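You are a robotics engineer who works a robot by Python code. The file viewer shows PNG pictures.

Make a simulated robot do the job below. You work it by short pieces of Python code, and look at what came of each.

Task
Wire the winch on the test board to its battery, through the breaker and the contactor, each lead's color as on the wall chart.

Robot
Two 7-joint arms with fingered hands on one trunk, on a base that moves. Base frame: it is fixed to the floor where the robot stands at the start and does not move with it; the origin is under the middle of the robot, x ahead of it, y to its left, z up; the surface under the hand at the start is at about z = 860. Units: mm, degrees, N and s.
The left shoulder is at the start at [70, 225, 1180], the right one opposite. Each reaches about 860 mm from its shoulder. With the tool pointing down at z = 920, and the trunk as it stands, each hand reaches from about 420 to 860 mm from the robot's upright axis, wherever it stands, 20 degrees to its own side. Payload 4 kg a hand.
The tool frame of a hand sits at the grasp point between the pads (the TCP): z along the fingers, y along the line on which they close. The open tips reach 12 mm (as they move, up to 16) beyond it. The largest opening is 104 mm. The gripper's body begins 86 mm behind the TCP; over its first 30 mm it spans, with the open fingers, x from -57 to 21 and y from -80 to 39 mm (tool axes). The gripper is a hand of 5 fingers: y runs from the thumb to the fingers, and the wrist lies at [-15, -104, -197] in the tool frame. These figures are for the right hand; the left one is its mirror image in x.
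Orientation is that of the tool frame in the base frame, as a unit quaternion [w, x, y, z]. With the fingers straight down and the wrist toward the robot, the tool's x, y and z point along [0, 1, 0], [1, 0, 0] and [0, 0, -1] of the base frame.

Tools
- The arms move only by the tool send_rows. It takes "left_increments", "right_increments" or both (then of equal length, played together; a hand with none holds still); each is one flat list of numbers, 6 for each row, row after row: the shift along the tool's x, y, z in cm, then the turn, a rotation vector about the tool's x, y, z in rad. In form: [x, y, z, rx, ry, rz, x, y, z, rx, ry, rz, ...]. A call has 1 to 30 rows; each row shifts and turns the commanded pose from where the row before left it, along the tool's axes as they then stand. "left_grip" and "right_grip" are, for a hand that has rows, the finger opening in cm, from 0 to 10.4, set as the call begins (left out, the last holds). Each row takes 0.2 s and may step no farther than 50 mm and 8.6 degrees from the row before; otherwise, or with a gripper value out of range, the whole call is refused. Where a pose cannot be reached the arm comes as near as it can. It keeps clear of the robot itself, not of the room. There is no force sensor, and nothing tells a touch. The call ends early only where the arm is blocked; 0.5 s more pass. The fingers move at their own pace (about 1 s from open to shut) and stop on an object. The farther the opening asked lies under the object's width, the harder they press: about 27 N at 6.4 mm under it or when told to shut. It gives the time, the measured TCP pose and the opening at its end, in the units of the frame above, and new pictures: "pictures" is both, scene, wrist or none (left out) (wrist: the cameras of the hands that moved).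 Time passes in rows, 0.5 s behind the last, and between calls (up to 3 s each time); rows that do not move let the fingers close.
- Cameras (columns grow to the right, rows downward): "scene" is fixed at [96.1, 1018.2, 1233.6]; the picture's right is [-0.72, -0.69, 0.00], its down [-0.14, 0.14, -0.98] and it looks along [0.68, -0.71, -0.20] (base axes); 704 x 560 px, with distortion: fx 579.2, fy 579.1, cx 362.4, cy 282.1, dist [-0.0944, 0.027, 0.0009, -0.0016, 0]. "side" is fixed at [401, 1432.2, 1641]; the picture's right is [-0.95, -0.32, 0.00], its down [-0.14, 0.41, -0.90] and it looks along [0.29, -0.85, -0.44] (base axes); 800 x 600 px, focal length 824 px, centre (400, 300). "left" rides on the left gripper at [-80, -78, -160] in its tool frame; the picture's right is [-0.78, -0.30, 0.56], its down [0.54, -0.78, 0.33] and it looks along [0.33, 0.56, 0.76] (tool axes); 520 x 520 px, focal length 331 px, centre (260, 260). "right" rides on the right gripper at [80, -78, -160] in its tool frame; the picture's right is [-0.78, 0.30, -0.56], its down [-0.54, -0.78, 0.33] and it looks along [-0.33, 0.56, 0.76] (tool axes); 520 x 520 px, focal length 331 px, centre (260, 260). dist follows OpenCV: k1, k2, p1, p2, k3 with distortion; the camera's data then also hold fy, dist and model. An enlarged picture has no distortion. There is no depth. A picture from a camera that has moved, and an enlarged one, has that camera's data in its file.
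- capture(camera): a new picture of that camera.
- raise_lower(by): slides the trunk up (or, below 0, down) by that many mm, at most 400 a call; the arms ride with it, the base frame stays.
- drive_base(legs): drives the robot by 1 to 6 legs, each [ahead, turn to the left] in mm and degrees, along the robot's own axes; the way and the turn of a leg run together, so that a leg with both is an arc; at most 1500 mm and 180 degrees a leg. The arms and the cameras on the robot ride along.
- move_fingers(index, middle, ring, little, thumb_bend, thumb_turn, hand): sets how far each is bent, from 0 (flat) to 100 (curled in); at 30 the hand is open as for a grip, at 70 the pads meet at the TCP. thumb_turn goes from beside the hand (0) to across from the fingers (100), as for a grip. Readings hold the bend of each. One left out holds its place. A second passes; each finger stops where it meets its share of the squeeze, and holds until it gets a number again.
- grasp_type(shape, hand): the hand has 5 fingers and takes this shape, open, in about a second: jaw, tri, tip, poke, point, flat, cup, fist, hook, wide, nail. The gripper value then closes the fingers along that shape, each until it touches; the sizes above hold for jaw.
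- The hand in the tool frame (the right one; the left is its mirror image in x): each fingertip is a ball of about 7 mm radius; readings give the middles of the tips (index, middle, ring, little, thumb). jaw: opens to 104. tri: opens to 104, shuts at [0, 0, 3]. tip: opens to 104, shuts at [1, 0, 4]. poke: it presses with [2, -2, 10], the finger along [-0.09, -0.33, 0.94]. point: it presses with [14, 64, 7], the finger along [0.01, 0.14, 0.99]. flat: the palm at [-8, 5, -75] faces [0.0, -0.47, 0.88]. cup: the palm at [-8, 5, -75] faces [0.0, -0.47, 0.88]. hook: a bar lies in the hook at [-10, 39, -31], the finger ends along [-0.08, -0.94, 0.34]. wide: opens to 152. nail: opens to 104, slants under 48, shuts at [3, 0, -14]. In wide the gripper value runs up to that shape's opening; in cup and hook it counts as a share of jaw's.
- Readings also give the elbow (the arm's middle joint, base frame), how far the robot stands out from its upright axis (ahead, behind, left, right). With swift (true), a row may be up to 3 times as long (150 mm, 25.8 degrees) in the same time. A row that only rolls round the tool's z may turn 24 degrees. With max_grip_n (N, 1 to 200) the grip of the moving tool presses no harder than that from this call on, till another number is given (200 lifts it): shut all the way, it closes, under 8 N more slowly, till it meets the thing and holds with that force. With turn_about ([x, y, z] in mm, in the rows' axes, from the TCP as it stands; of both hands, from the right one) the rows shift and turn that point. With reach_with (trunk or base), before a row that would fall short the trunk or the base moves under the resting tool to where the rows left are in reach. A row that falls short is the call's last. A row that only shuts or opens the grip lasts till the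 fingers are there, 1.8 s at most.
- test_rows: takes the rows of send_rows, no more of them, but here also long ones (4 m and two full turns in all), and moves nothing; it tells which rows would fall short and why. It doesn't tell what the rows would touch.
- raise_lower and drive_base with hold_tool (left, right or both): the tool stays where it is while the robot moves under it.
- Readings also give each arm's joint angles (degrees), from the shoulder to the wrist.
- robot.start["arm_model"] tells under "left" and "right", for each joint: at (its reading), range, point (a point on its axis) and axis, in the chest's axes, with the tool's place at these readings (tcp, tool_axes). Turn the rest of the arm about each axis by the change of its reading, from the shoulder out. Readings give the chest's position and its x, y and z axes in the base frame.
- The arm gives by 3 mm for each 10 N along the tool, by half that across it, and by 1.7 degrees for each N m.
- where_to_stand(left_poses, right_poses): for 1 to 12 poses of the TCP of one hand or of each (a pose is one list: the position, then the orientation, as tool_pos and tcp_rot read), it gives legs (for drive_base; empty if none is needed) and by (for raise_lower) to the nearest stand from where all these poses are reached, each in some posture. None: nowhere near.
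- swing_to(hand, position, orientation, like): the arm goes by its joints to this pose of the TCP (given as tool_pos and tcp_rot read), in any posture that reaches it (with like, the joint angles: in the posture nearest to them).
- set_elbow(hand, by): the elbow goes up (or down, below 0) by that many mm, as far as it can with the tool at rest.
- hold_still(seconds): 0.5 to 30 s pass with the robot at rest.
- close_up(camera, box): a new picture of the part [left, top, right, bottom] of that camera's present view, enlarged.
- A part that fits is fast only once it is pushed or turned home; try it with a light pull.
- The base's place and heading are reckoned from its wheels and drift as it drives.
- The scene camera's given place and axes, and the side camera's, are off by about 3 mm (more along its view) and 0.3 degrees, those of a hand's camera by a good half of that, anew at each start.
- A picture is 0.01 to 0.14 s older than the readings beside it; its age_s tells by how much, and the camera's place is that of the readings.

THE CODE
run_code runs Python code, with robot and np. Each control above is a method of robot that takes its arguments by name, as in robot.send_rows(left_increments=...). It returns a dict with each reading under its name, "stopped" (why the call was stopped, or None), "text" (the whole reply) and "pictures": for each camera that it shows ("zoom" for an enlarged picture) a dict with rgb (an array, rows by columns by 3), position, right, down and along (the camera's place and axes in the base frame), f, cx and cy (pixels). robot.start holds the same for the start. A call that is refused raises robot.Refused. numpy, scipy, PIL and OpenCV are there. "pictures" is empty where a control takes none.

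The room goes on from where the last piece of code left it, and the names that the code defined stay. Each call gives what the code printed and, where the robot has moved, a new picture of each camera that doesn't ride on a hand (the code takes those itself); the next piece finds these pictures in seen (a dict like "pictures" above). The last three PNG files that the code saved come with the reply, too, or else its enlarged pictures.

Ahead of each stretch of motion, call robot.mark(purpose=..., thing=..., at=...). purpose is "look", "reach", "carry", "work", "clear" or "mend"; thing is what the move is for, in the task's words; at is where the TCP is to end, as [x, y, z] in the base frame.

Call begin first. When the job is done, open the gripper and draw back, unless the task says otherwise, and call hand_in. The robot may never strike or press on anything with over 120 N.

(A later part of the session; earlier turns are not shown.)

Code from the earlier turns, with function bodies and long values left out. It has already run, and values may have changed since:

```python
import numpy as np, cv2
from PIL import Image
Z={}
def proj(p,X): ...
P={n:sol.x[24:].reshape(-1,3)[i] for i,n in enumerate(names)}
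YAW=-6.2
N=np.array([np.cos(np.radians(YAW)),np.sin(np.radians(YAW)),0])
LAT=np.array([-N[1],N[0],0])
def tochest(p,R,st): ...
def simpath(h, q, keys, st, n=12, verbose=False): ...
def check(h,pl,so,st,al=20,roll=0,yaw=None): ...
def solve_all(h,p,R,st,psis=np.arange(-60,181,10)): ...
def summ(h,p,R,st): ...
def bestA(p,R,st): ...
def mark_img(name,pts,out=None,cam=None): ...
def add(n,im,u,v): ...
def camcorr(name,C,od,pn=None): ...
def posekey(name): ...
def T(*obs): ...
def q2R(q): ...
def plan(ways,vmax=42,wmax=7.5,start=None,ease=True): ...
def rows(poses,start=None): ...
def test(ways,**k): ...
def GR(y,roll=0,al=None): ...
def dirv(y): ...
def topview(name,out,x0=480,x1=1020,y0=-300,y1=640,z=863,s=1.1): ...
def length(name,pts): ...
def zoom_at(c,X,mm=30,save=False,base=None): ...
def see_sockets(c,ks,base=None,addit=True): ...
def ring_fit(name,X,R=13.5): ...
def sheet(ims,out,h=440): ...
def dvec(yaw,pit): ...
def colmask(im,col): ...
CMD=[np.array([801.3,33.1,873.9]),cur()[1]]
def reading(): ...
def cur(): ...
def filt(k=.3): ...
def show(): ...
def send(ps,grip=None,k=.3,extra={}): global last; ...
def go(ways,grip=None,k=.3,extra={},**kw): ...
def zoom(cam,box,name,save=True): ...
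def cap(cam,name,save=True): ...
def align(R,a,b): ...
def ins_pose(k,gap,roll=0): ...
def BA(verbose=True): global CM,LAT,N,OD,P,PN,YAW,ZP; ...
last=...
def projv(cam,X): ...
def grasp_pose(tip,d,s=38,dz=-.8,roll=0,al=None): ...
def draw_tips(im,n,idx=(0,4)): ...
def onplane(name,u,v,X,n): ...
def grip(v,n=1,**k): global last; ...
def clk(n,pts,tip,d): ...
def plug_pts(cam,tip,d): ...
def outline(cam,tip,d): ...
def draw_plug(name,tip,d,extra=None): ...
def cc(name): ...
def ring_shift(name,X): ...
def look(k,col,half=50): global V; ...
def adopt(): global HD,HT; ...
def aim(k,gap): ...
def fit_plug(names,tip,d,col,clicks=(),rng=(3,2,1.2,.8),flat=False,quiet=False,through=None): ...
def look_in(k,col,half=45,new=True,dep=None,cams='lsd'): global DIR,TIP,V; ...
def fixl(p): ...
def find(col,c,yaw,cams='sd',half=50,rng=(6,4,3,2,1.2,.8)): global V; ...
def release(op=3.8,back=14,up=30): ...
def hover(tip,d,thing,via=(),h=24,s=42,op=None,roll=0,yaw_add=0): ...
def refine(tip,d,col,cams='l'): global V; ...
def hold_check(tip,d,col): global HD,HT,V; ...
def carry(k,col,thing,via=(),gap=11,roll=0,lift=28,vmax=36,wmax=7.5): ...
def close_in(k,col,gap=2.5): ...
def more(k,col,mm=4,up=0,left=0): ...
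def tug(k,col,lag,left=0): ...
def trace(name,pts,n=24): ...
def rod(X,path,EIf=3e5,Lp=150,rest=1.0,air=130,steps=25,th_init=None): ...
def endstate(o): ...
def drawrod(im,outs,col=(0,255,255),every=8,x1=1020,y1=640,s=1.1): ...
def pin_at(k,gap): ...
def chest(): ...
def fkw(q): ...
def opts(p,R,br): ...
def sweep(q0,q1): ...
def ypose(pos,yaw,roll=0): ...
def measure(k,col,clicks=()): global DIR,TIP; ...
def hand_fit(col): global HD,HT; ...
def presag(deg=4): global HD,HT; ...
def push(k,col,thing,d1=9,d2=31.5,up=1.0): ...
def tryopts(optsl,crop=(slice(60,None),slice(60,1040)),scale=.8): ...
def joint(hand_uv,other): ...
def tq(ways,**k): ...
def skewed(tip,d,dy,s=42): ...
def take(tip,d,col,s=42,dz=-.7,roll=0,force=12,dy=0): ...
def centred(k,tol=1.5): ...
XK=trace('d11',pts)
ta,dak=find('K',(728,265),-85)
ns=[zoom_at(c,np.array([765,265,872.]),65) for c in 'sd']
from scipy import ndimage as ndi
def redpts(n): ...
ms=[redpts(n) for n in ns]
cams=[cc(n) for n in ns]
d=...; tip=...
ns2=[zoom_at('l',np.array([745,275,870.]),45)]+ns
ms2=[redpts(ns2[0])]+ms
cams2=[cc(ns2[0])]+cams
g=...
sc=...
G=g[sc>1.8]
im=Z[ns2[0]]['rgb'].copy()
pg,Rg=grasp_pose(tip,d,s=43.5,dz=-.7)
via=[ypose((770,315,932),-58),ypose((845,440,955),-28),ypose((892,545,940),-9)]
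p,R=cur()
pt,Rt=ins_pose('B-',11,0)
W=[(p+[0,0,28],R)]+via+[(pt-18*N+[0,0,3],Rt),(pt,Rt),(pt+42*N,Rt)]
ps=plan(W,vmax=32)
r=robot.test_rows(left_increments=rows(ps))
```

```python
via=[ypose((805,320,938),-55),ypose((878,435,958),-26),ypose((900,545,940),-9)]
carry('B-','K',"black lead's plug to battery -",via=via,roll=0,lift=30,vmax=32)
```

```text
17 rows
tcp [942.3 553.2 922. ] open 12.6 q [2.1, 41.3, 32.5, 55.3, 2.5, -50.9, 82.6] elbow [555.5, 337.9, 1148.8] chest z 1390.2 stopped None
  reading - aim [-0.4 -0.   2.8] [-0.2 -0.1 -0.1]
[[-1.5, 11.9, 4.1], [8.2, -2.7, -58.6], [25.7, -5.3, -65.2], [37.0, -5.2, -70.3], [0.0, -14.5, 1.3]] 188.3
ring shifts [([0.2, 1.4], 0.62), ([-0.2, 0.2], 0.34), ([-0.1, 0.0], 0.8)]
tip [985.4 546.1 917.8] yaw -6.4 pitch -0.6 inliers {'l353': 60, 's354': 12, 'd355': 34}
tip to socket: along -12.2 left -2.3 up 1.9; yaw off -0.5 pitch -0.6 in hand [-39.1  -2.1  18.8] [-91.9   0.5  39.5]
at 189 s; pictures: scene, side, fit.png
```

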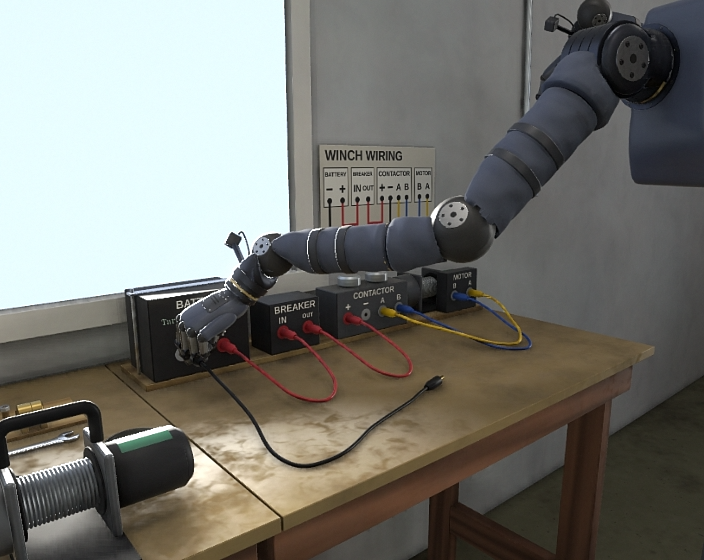

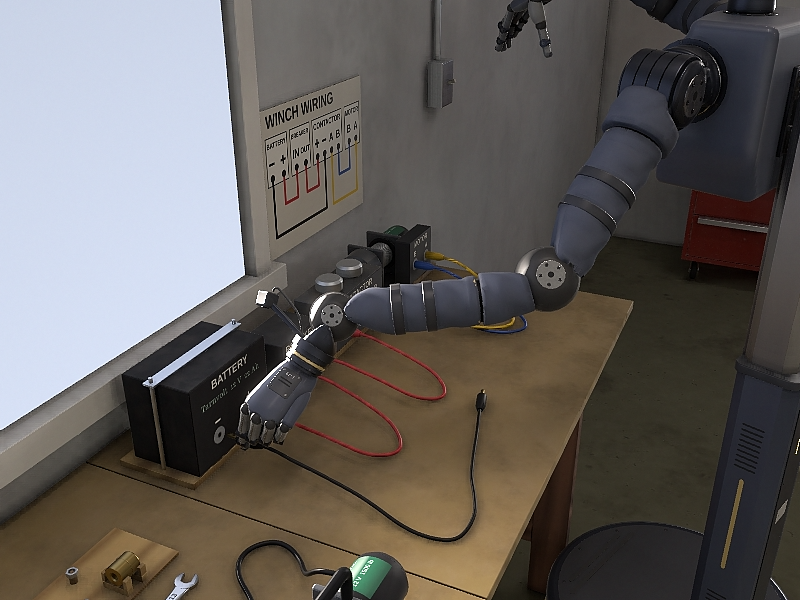

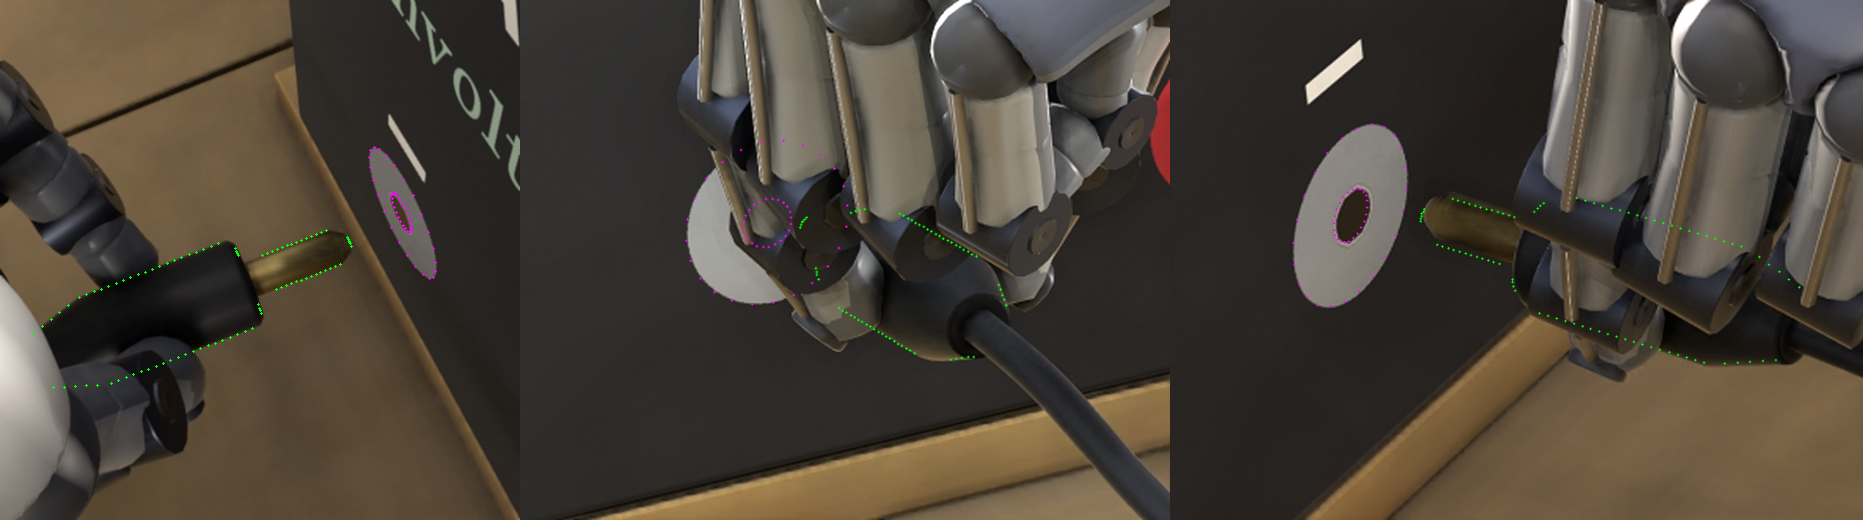

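```python
close_in('B-','K')
print(centred('B-'))
```

```text
tcp [954.2 552.9 918.2] open 12.6 q [5.7, 41.7, 30.8, 51.1, 0.6, -49.1, 83.5] elbow [571.4, 336.9, 1151.2] chest z 1390.2 stopped None
  reading - aim [ 1.8 -1.3  0.5] [0.3 0.1 0. ]
[[-1.5, 11.9, 4.1], [8.2, -2.7, -58.6], [25.7, -5.3, -65.2], [37.0, -5.2, -70.3], [0.0, -14.5, 1.3]] 189.9
ring shifts [([-2.0, 0.5], 0.52), ([-0.1, 0.2], 0.21), ([-0.1, 0.0], 0.74)]
tip [997.9 546.9 915.3] yaw -6.5 pitch 0.6 inliers {'l356': 56, 's357': 11, 'd358': 35}
tip to socket: along 0.2 left -0.3 up -0.6; yaw off -0.6 pitch 0.6 in hand [-41.4  -2.3  20.3] [-92.3  -0.5  38.5]
False
at 190 s; pictures: scene, side, fit.png
```

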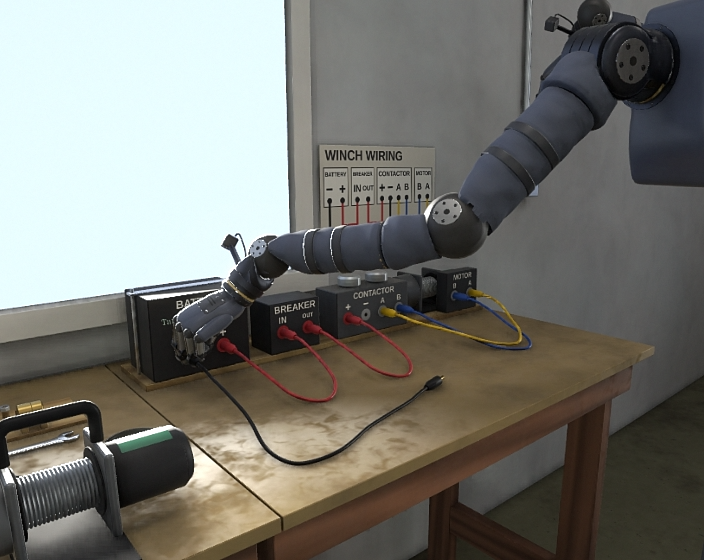

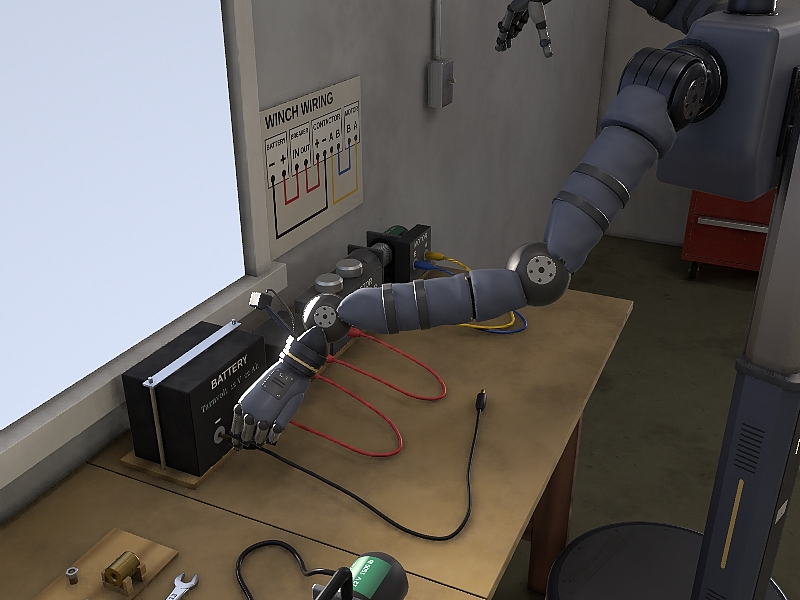

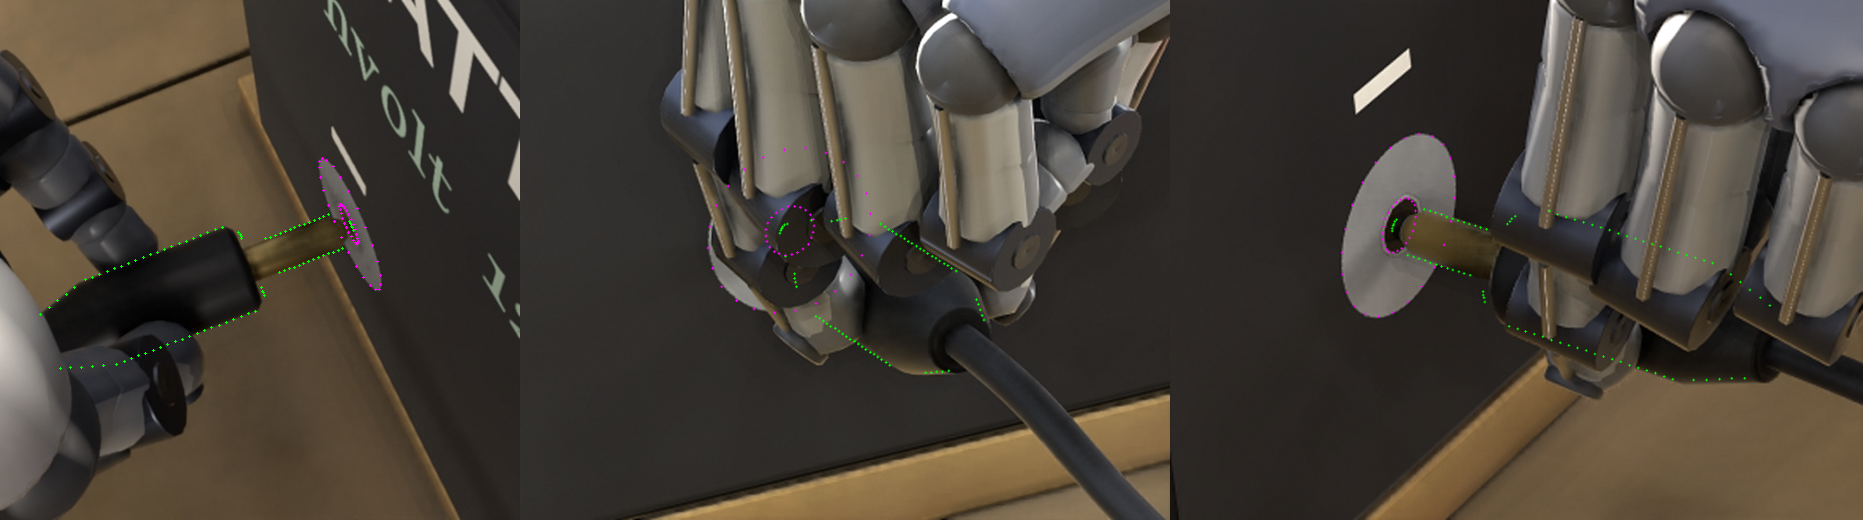

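```python
TIP=TIP-1.7*N
lag=push('B-','K',"black lead's plug into battery -",d2=31)
```

```text
tcp [961.  554.3 918.4] open 12.6 q [9.1, 42.4, 29.3, 47.4, -0.2, -48.8, 83.5] elbow [586.3, 333.5, 1157.8] chest z 1390.3 stopped None
  reading - aim [-1.8  1.4 -0.3] [-0.1  0.  -0. ]
lag 3.9
tcp [974.7 553.1 919.5] open 9.8 q [15.5, 43.5, 26.5, 40.4, -2.4, -47.4, 83.3] elbow [608.5, 326.3, 1168.3] chest z 1389.7 stopped None
  reading - aim [-10.    2.5  -0.2] [-0.1  0.7  0.5]
lag 12.1
[[-1.1, 11.6, 3.8], [7.8, -3.3, -59.2], [25.5, -4.0, -65.9], [37.0, -5.2, -70.3], [4.8, -12.8, 2.1]] 192.6
tip [1011.9  544.9  916.1] yaw -9.0 pitch 0.7 inliers {'l359': 31, 's360': 6, 'd361': 16}
depth 14.3; yaw off -3.1 pitch 0.7 in hand [-24.1  -3.1  14. ]
at 193 s; pictures: scene, side, fit.png
```

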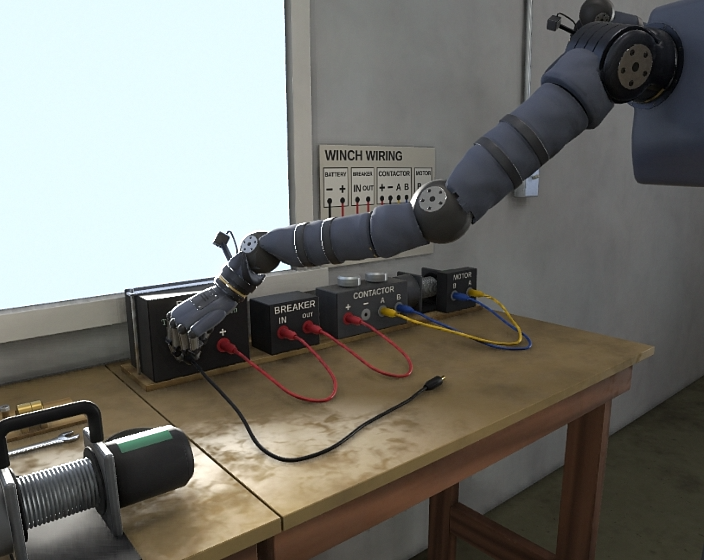

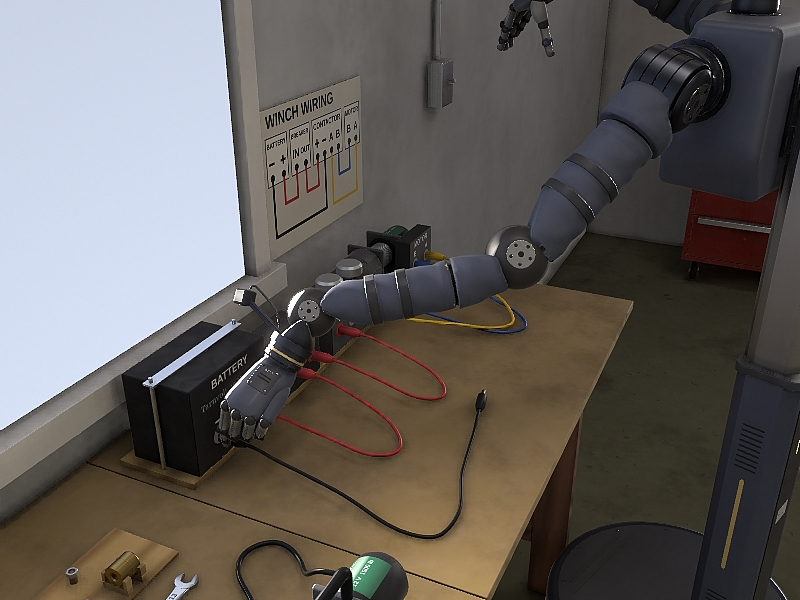

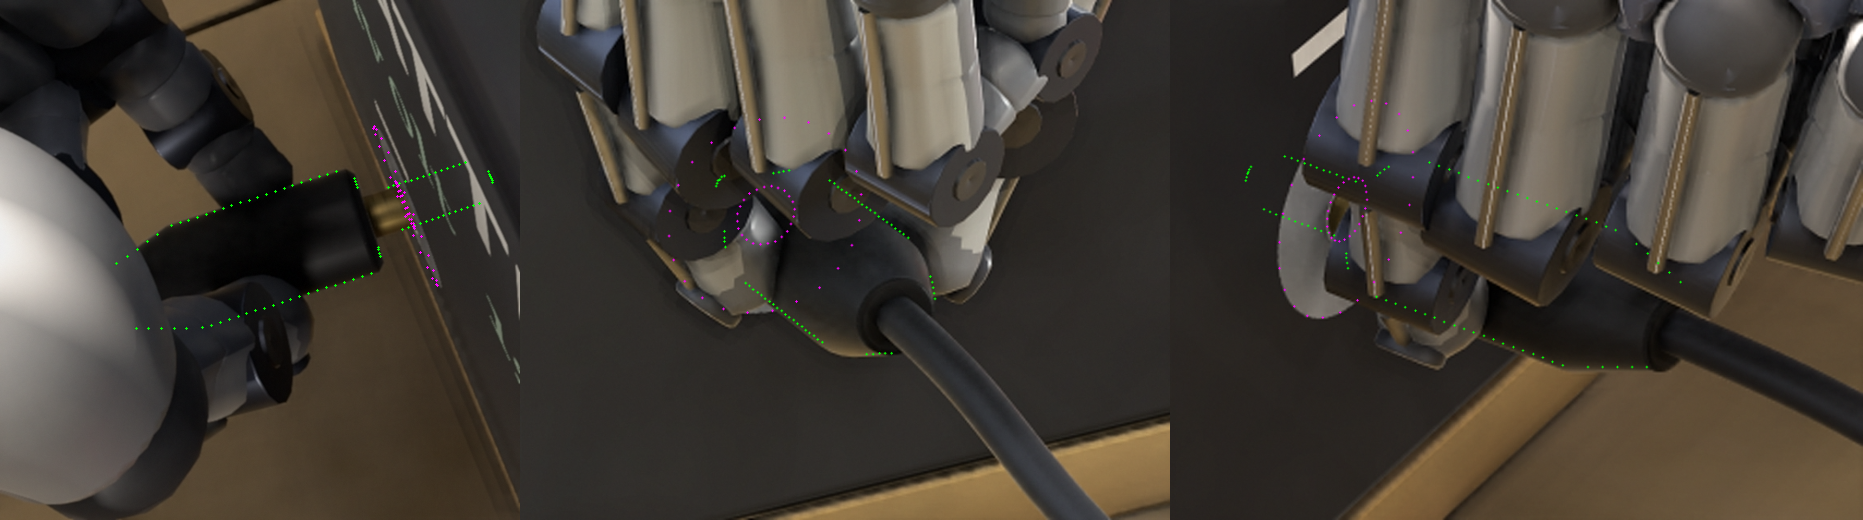

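```python
more('B-','K',3.5,left=-2.2)
lag=-(reading()[0]-CMD[0])@N;print(lag)
```

```text
tcp [976.  553.4 920.4] open 9.8 q [16.2, 43.5, 26.1, 40.0, -3.1, -47.6, 83.7] elbow [612.0, 326.1, 1170.8] chest z 1390.6 stopped None
  reading - aim [-12.    5.3   0.7] [0.1 0.9 0.7]
[[-1.1, 11.6, 3.8], [7.8, -3.3, -59.2], [25.5, -4.0, -65.9], [37.0, -5.2, -70.3], [5.9, -12.1, 1.7]] 193.4
tip [1013.8  544.7  915.9] yaw -9.0 pitch -0.1 inliers {'l362': 30, 's363': 10, 'd364': 16}
depth 16.2; yaw off -3.1 pitch -0.1 in hand [-22.5  -0.9  13.6]
12.454652999098972
at 193 s; pictures: scene, side, fit.png
```

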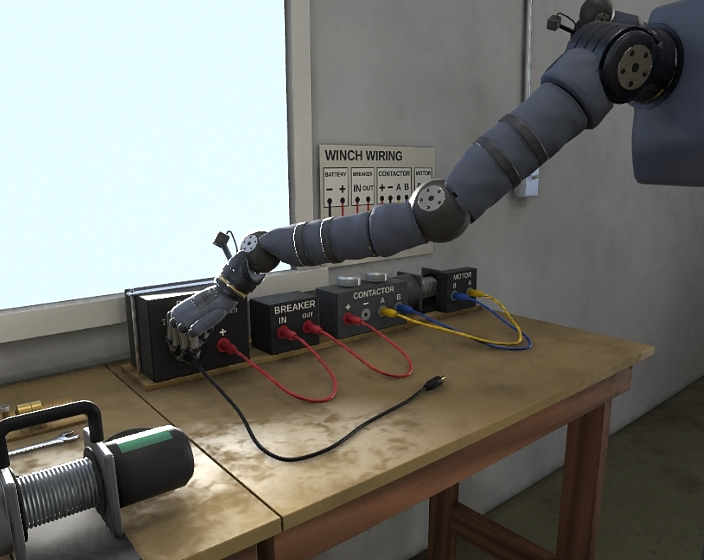

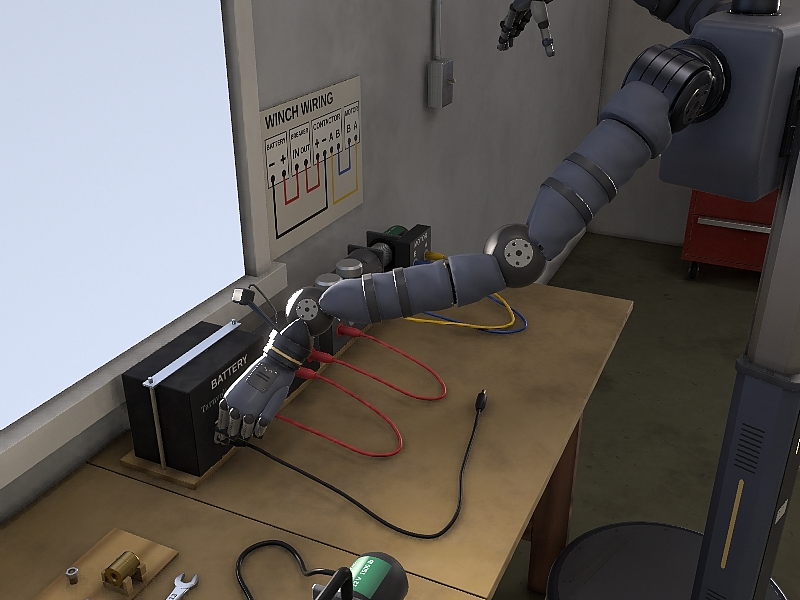

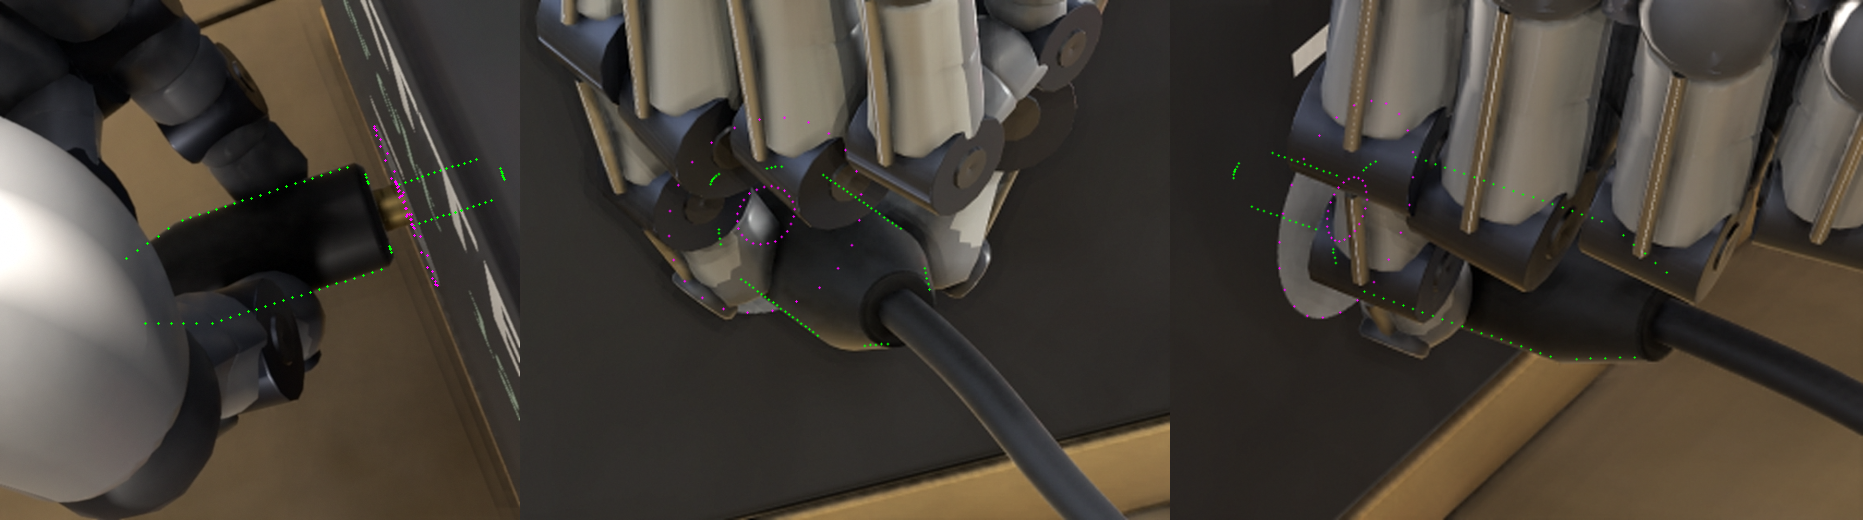

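```python
more('B-','K',2.0,left=-3.5)
e=reading()[0]-CMD[0];lag=-e@N;print(lag,e@LAT)
```

```text
tcp [981.1 549.5 921.1] open 9.3 q [17.1, 43.5, 25.7, 39.3, -3.7, -47.2, 84.1] elbow [614.9, 321.1, 1175.8] chest z 1390.6 stopped None
  reading - aim [-8.5  5.1  1.4] [0.3 0.8 0.7]
[[-0.4, 12.3, 3.6], [7.8, -3.3, -59.2], [25.5, -4.0, -65.9], [37.0, -5.2, -70.3], [5.9, -12.1, 1.7]] 194.2
tip [1016.3  545.   915.6] yaw -7.0 pitch -1.1 inliers {'l365': 22, 's366': 7, 'd367': 19}
depth 18.7; yaw off -1.1 pitch -1.1 in hand [-22.9   3.2  14. ]
8.98121310342871 4.200709468466281
at 194 s; pictures: scene, side, fit.png
```

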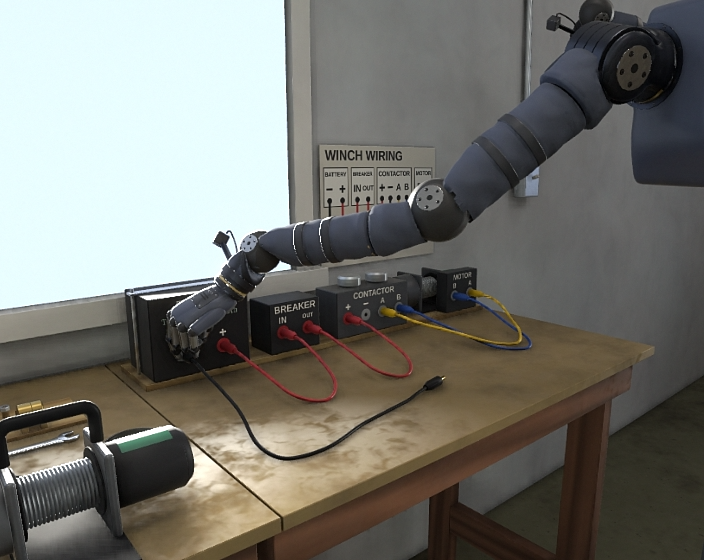

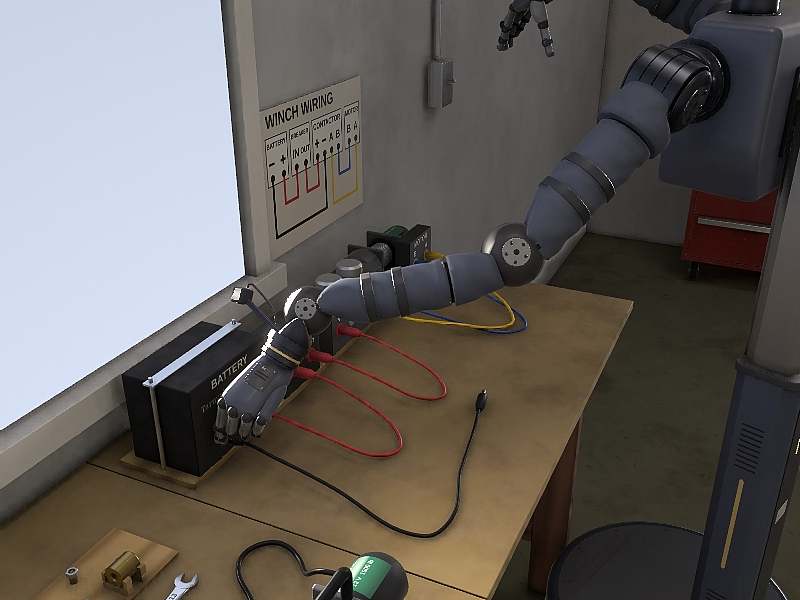

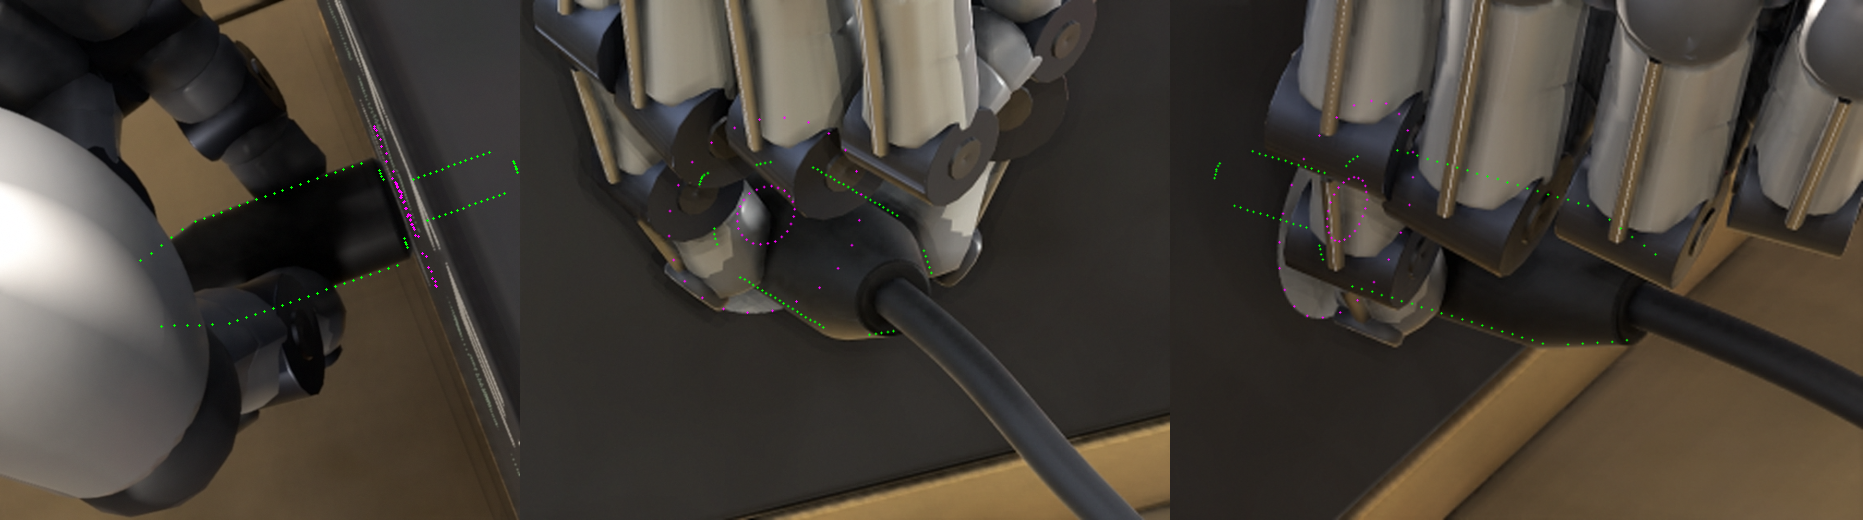

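```python
tug('B-','K',10.5,left=4.5);Image.open('fit.png').save('fitb.png')
tip,d=find('K',(666,250),-81)
zoom('side',[200,230,660,575],'d11',save=True);base=topview('d11','top',x0=440)
```

```text
tcp [978.7 551.2 920.1] open 11.1 q [13.9, 43.2, 27.3, 42.5, -2.0, -47.4, 83.5] elbow [606.5, 329.2, 1166.1] chest z 1389.9 stopped None
  reading - aim [2.6 0.9 0.4] [ 0.2 -0.   0. ]
[[-0.4, 12.3, 3.6], [7.8, -3.3, -59.2], [25.5, -4.0, -65.9], [37.0, -5.2, -70.3], [2.9, -13.9, 2.5]] 195.1
tip [1017.7  545.7  916.2] yaw -4.0 pitch 1.0 inliers {'l368': 13, 's369': 6, 'd370': 18}
depth 20.0; yaw off 1.9 pitch 1.0 in hand [-37.3  -0.5  19.3]
tip [666.9 220.  869.7] yaw -84.1 pitch 0.0 inliers {'s371': 29, 'd372': 45}
at 195 s; pictures: scene, side, fit.png, d11.png, top.png
```

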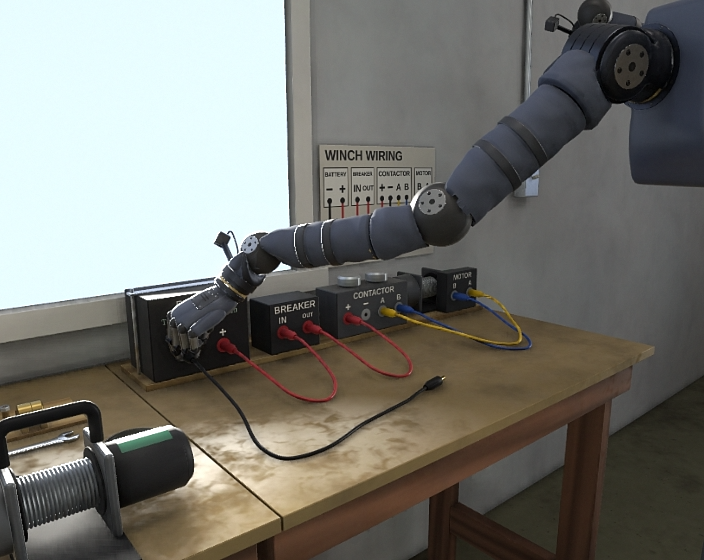

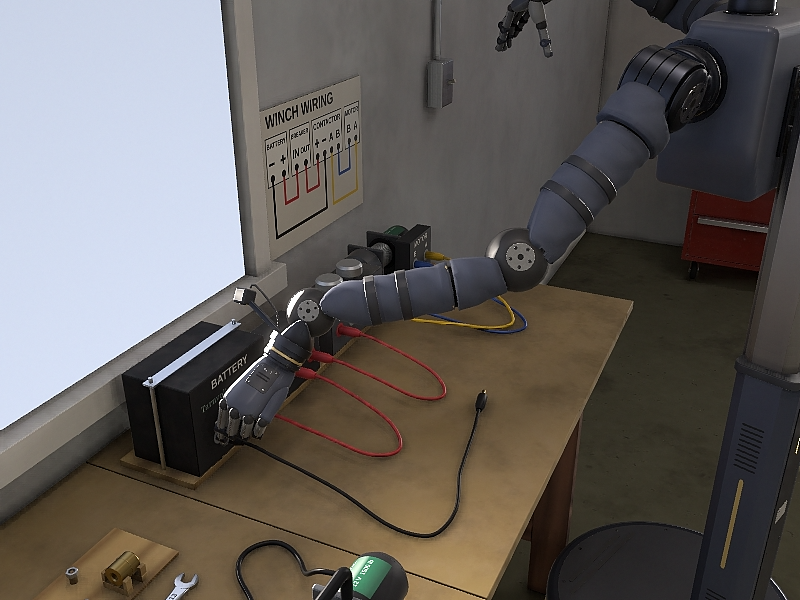

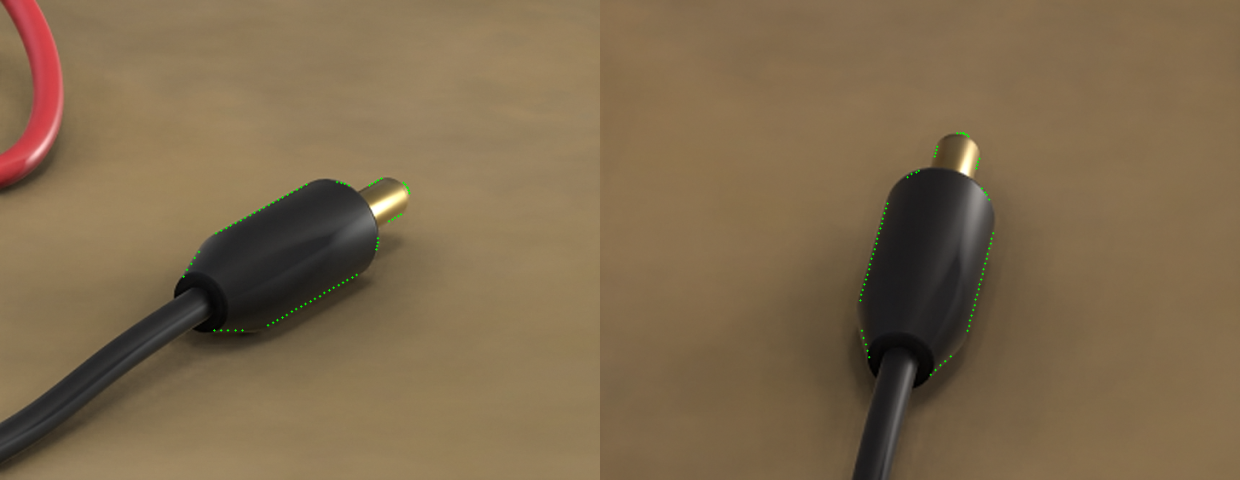

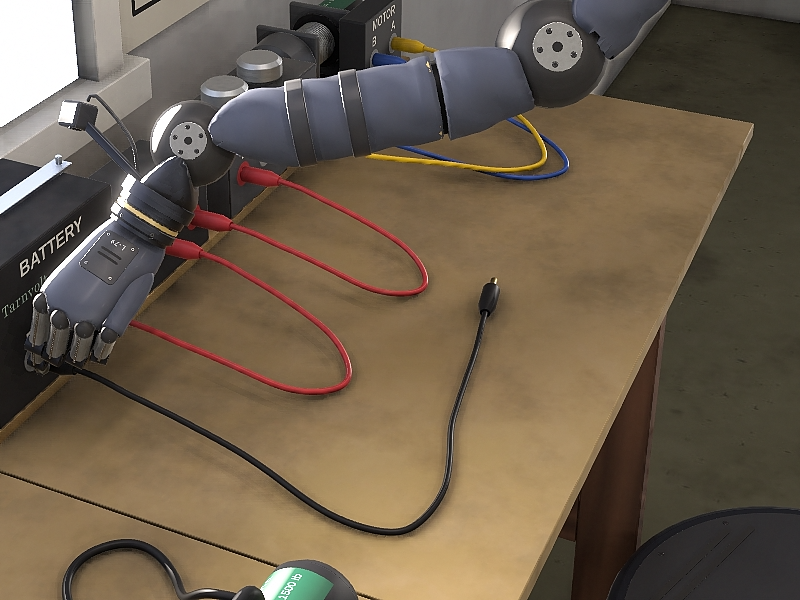

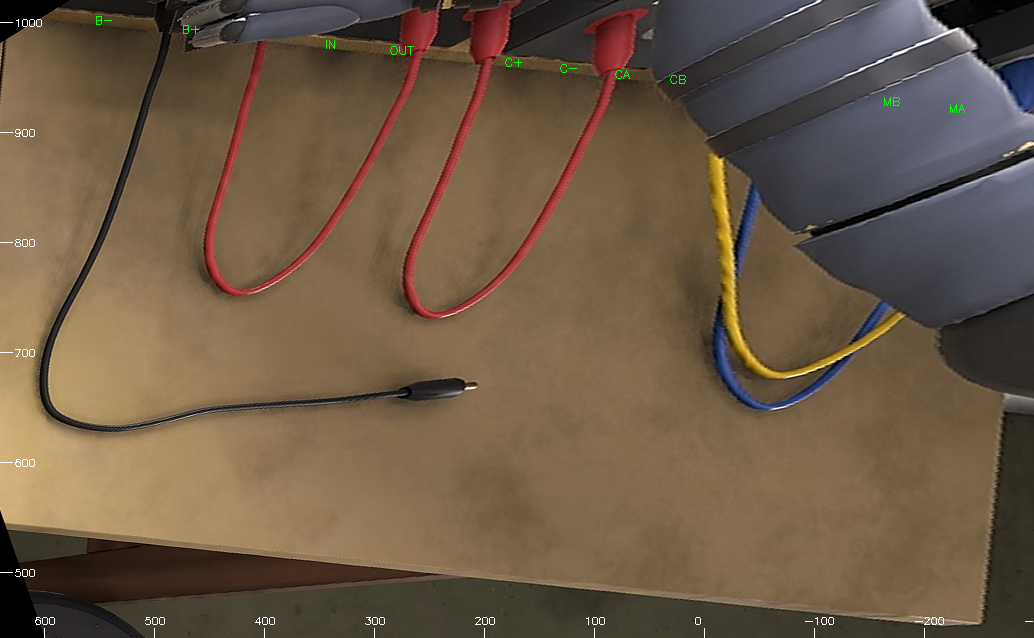

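```python
p,R=cur()
pg,Rg=grasp_pose(tip,d,s=42);print(pg);opts(pg,Rg,-1);print('+');opts(pg,Rg,1)
via=[ypose((820,420,975),-35)]
W=[(p-14*N+[0,0,30],R)]+via+[(pg+[0,0,49],Rg),(pg+[0,0,24],Rg),(pg,Rg)]
print(tq(W,vmax=40))
Rt=GR(YAW,-6);pt=P['C-']-53*N
W2=W+[(pg+[0,0,30],Rg),ypose((740,190,950),-55,-2),ypose((830,140,945),-22,-5),(pt-18*N,Rt),(pt+42*N,Rt)]
print(tq(W2,vmax=40));opts(pt+42*N,Rt,-1)
pts=[(72,368),(120,392),(180,423),(240,457),(290,490),(335,517),(365,528),(395,531),(422,519),(441,497),(448,465),(451,430),(462,392),(475,350),(485,315)]
XK2=trace('d11',pts);print(XK2[[0,-1]],np.linalg.norm(np.diff(XK2,axis=0),axis=1).sum())
```

```text
[662.4 263.5 872.6]
  psi -20 m 6 [ -7 -17  80 107  47 -82 -45] [ 375.   93. 1070.]
  psi 0 m 11 [-23 -12  63 107  56 -69 -34] [ 314.  150. 1084.]
  psi 20 m 19 [-36  -3  49 107  63 -54 -25] [ 275.  220. 1113.]
  psi 40 m 19 [-46   8  37 107  68 -39 -16] [ 263.  294. 1153.]
  psi 60 m 11 [-55  22  26 107  69 -24  -4] [ 279.  363. 1199.]
  psi 80 m 4 [-61  36  17 107  54  -9  23] [ 322.  420. 1246.]
  psi 100 m 0 [-66  51   8 107 -56 -10 146] [ 387.  456. 1287.]
+
  psi -20 m 6 [  -7  -17   80  107 -133   82  135] [ 375.   93. 1070.]
  psi 0 m 11 [ -23  -12   63  107 -124   69  146] [ 314.  150. 1084.]
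  psi 20 m 16 [ -36   -3   49  107 -117   54  155] [ 275.  220. 1113.]
  psi 40 m 7 [ -46    8   37  107 -112   39  164] [ 263.  294. 1153.]
  psi 80 m 4 [ -61   36   17  107 -126    9 -157] [ 322.  420. 1246.]
  psi 100 m 0 [-66  51   8 107 124  10 -34] [ 387.  456. 1287.]
  psi 140 m 3 [133  98 144 107 112  40   3] [ 546.  456. 1337.]
  psi 140 m 19 [-47  82 -36 107 112  40   3] [ 546.  456. 1337.]
(16, 'every row is in reach')
(29, 'every row is in reach')
  psi -20 m 15 [ 17  -8  23  84 -45 -74  99] [ 528.   66. 1081.]
  psi 0 m 27 [ 13   5   8  84 -33 -83 110] [ 540.  134. 1074.]
  psi 20 m 26 [ 13  18  -7  84 -19 -89 122] [ 565.  198. 1087.]
  psi 40 m 23 [ 17  30 -24  84  -5 -92 135] [ 600.  249. 1118.]
  psi 60 m 22 [ 26  41 -44  84  10 -91 149] [ 641.  281. 1163.]
  psi 80 m 9 [ 41  48 -71  84  25 -87 162] [ 683.  291. 1217.]
[[993.9 495.4]
 [660.  287.1]] 677.6619276202442
at 195 s; pictures: scene, side
```

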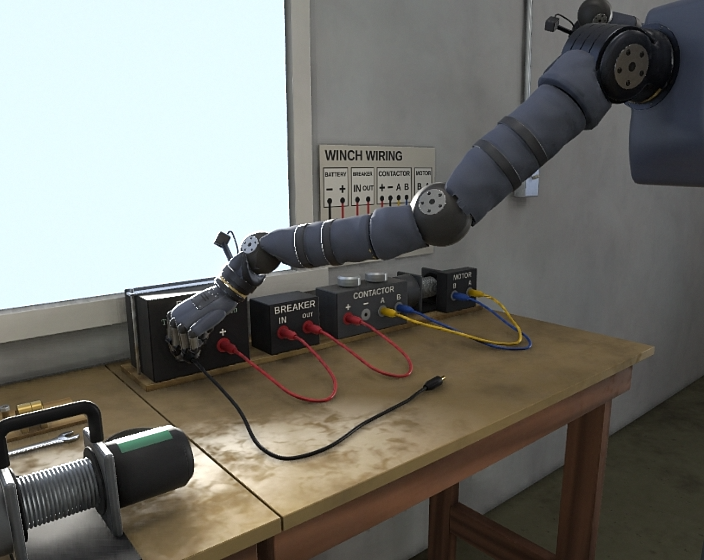

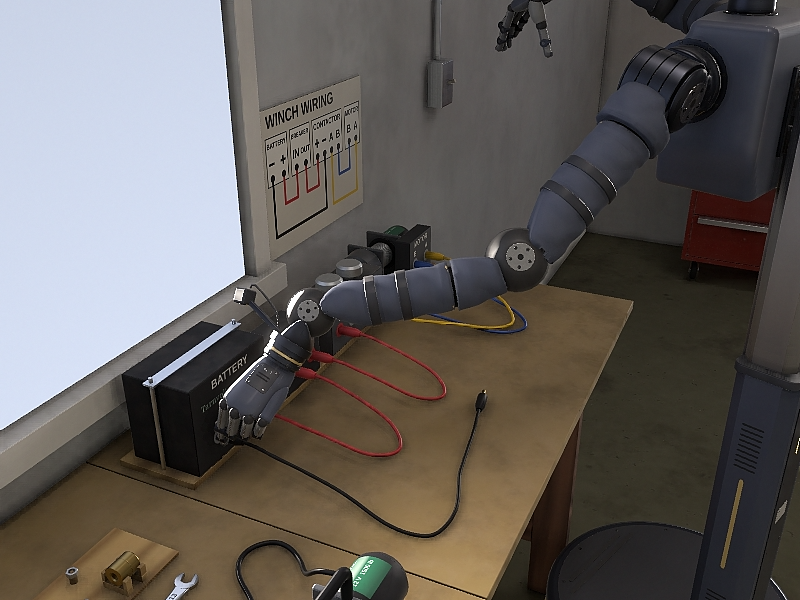

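```python
release(op=3.8)
look_in('B-','K',dep=20,cams='sd');Image.open('fit.png').save('fitb.png')
dep=(TIP-P['B-'])@N
if dep>18.7:
    if hover(tip,d,"black lead's other plug (for contactor -)",via=via):
        tip,d=refine(tip,d,'K')
```

```text
tcp [963.3 550.3 949.4] open 38.4 q [6.0, 43.5, 30.1, 55.1, 2.2, -55.0, 83.4] elbow [576.5, 342.5, 1159.0] chest z 1389.6 stopped None
  reading - aim [ 1.1 -1.5 -0.3] [ 0.1 -0.  -0. ]
tip [1016.4  544.6  915.4] yaw -7.8 pitch -1.5 inliers {'s373': 2, 'd374': 24}
depth 18.8; yaw off -1.9 pitch -1.5 in hand [-37.   -1.4  52.5]
tcp [663.5 262.1 898.3] open 38.4 q [-64.6, 36.5, 20.4, 111.5, 50.0, -11.2, 29.3] elbow [317.0, 425.6, 1261.2] chest z 1390.2 stopped None
  reading - aim [ 1.1 -1.4  1.7] [-0.   0.1 -0. ]
tip [666.4 220.9 869.8] yaw -84.3 pitch 0.0 inliers {'l375': 82}
moved by [-0.5  0.8  0. ]
at 201 s; pictures: scene, side, fitb.png, fit.png
```

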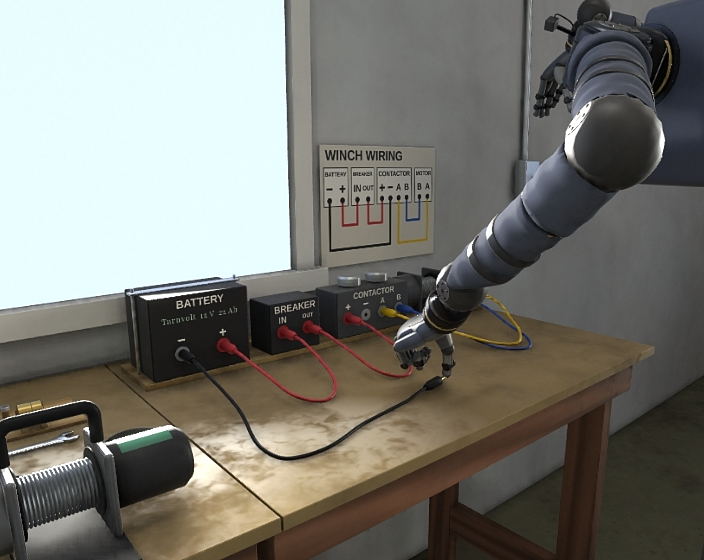

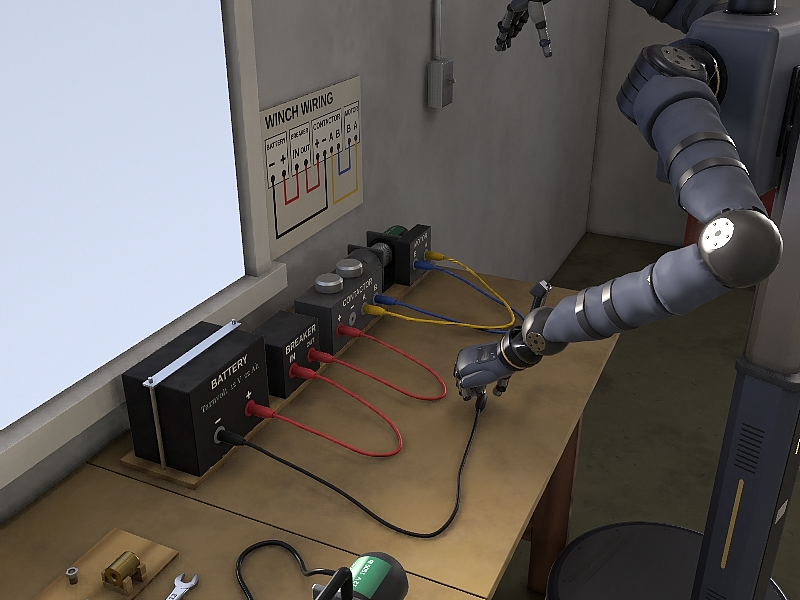

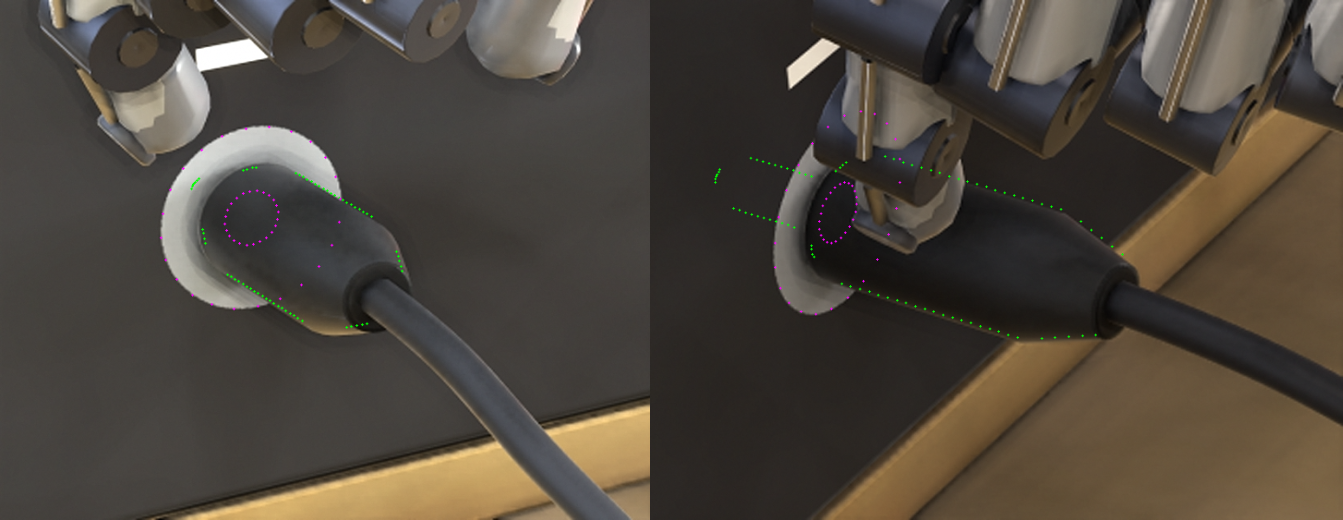

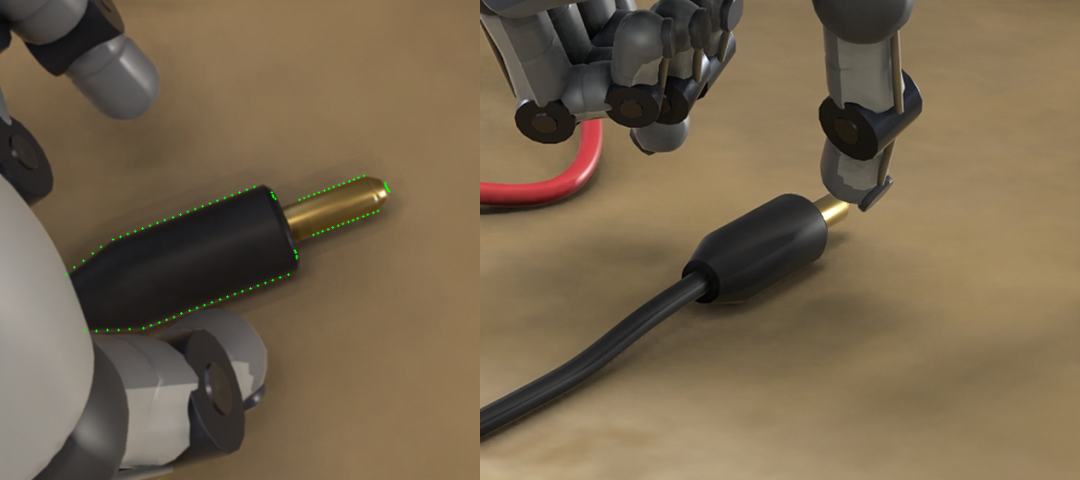

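```python
take(tip,d,'K',s=42.5)
```

```text
tcp [661.8 264.8 872.6] open 38.4 q [-61.8, 37.6, 16.2, 106.7, 50.4, -7.8, 28.5] elbow [329.4, 424.1, 1251.1] chest z 1390.2 stopped None
  reading - aim [-0.2 -0.  -0.1] [-0.   0.1  0.2]
tcp [661.1 266.1 873.9] open 11.2 q [-62.0, 37.8, 16.3, 106.7, 50.5, -7.6, 28.5] elbow [325.9, 423.7, 1252.4] chest z 1390.2 stopped None
  reading - aim [-0.9  1.3 -0.2] [-0.   0.1  0.1]
[[-1.7, 10.5, 4.0], [8.7, -3.7, -57.0], [24.9, -5.7, -63.7], [36.9, -5.4, -68.5], [0.5, -15.6, 2.9]] [67.0, 99.0, 100.0, 100.0, 64.0, 100.0] 204.6
tip [665.5 220.5 869.8] yaw -83.9 pitch -0.0 inliers {'l377': 28}
in hand [-38.7  -0.8  22.8] [-90.6   0.7  42.3]
tip [666.1 219.2 868.4] yaw -83.3 pitch -2.0 inliers {'l377': 26, 's378': 41, 'd379': 11}
in hand [-39.3  -0.4  24.6] [-89.1   1.7  45.3]
at 205 s; pictures: scene, side, fit.png
```

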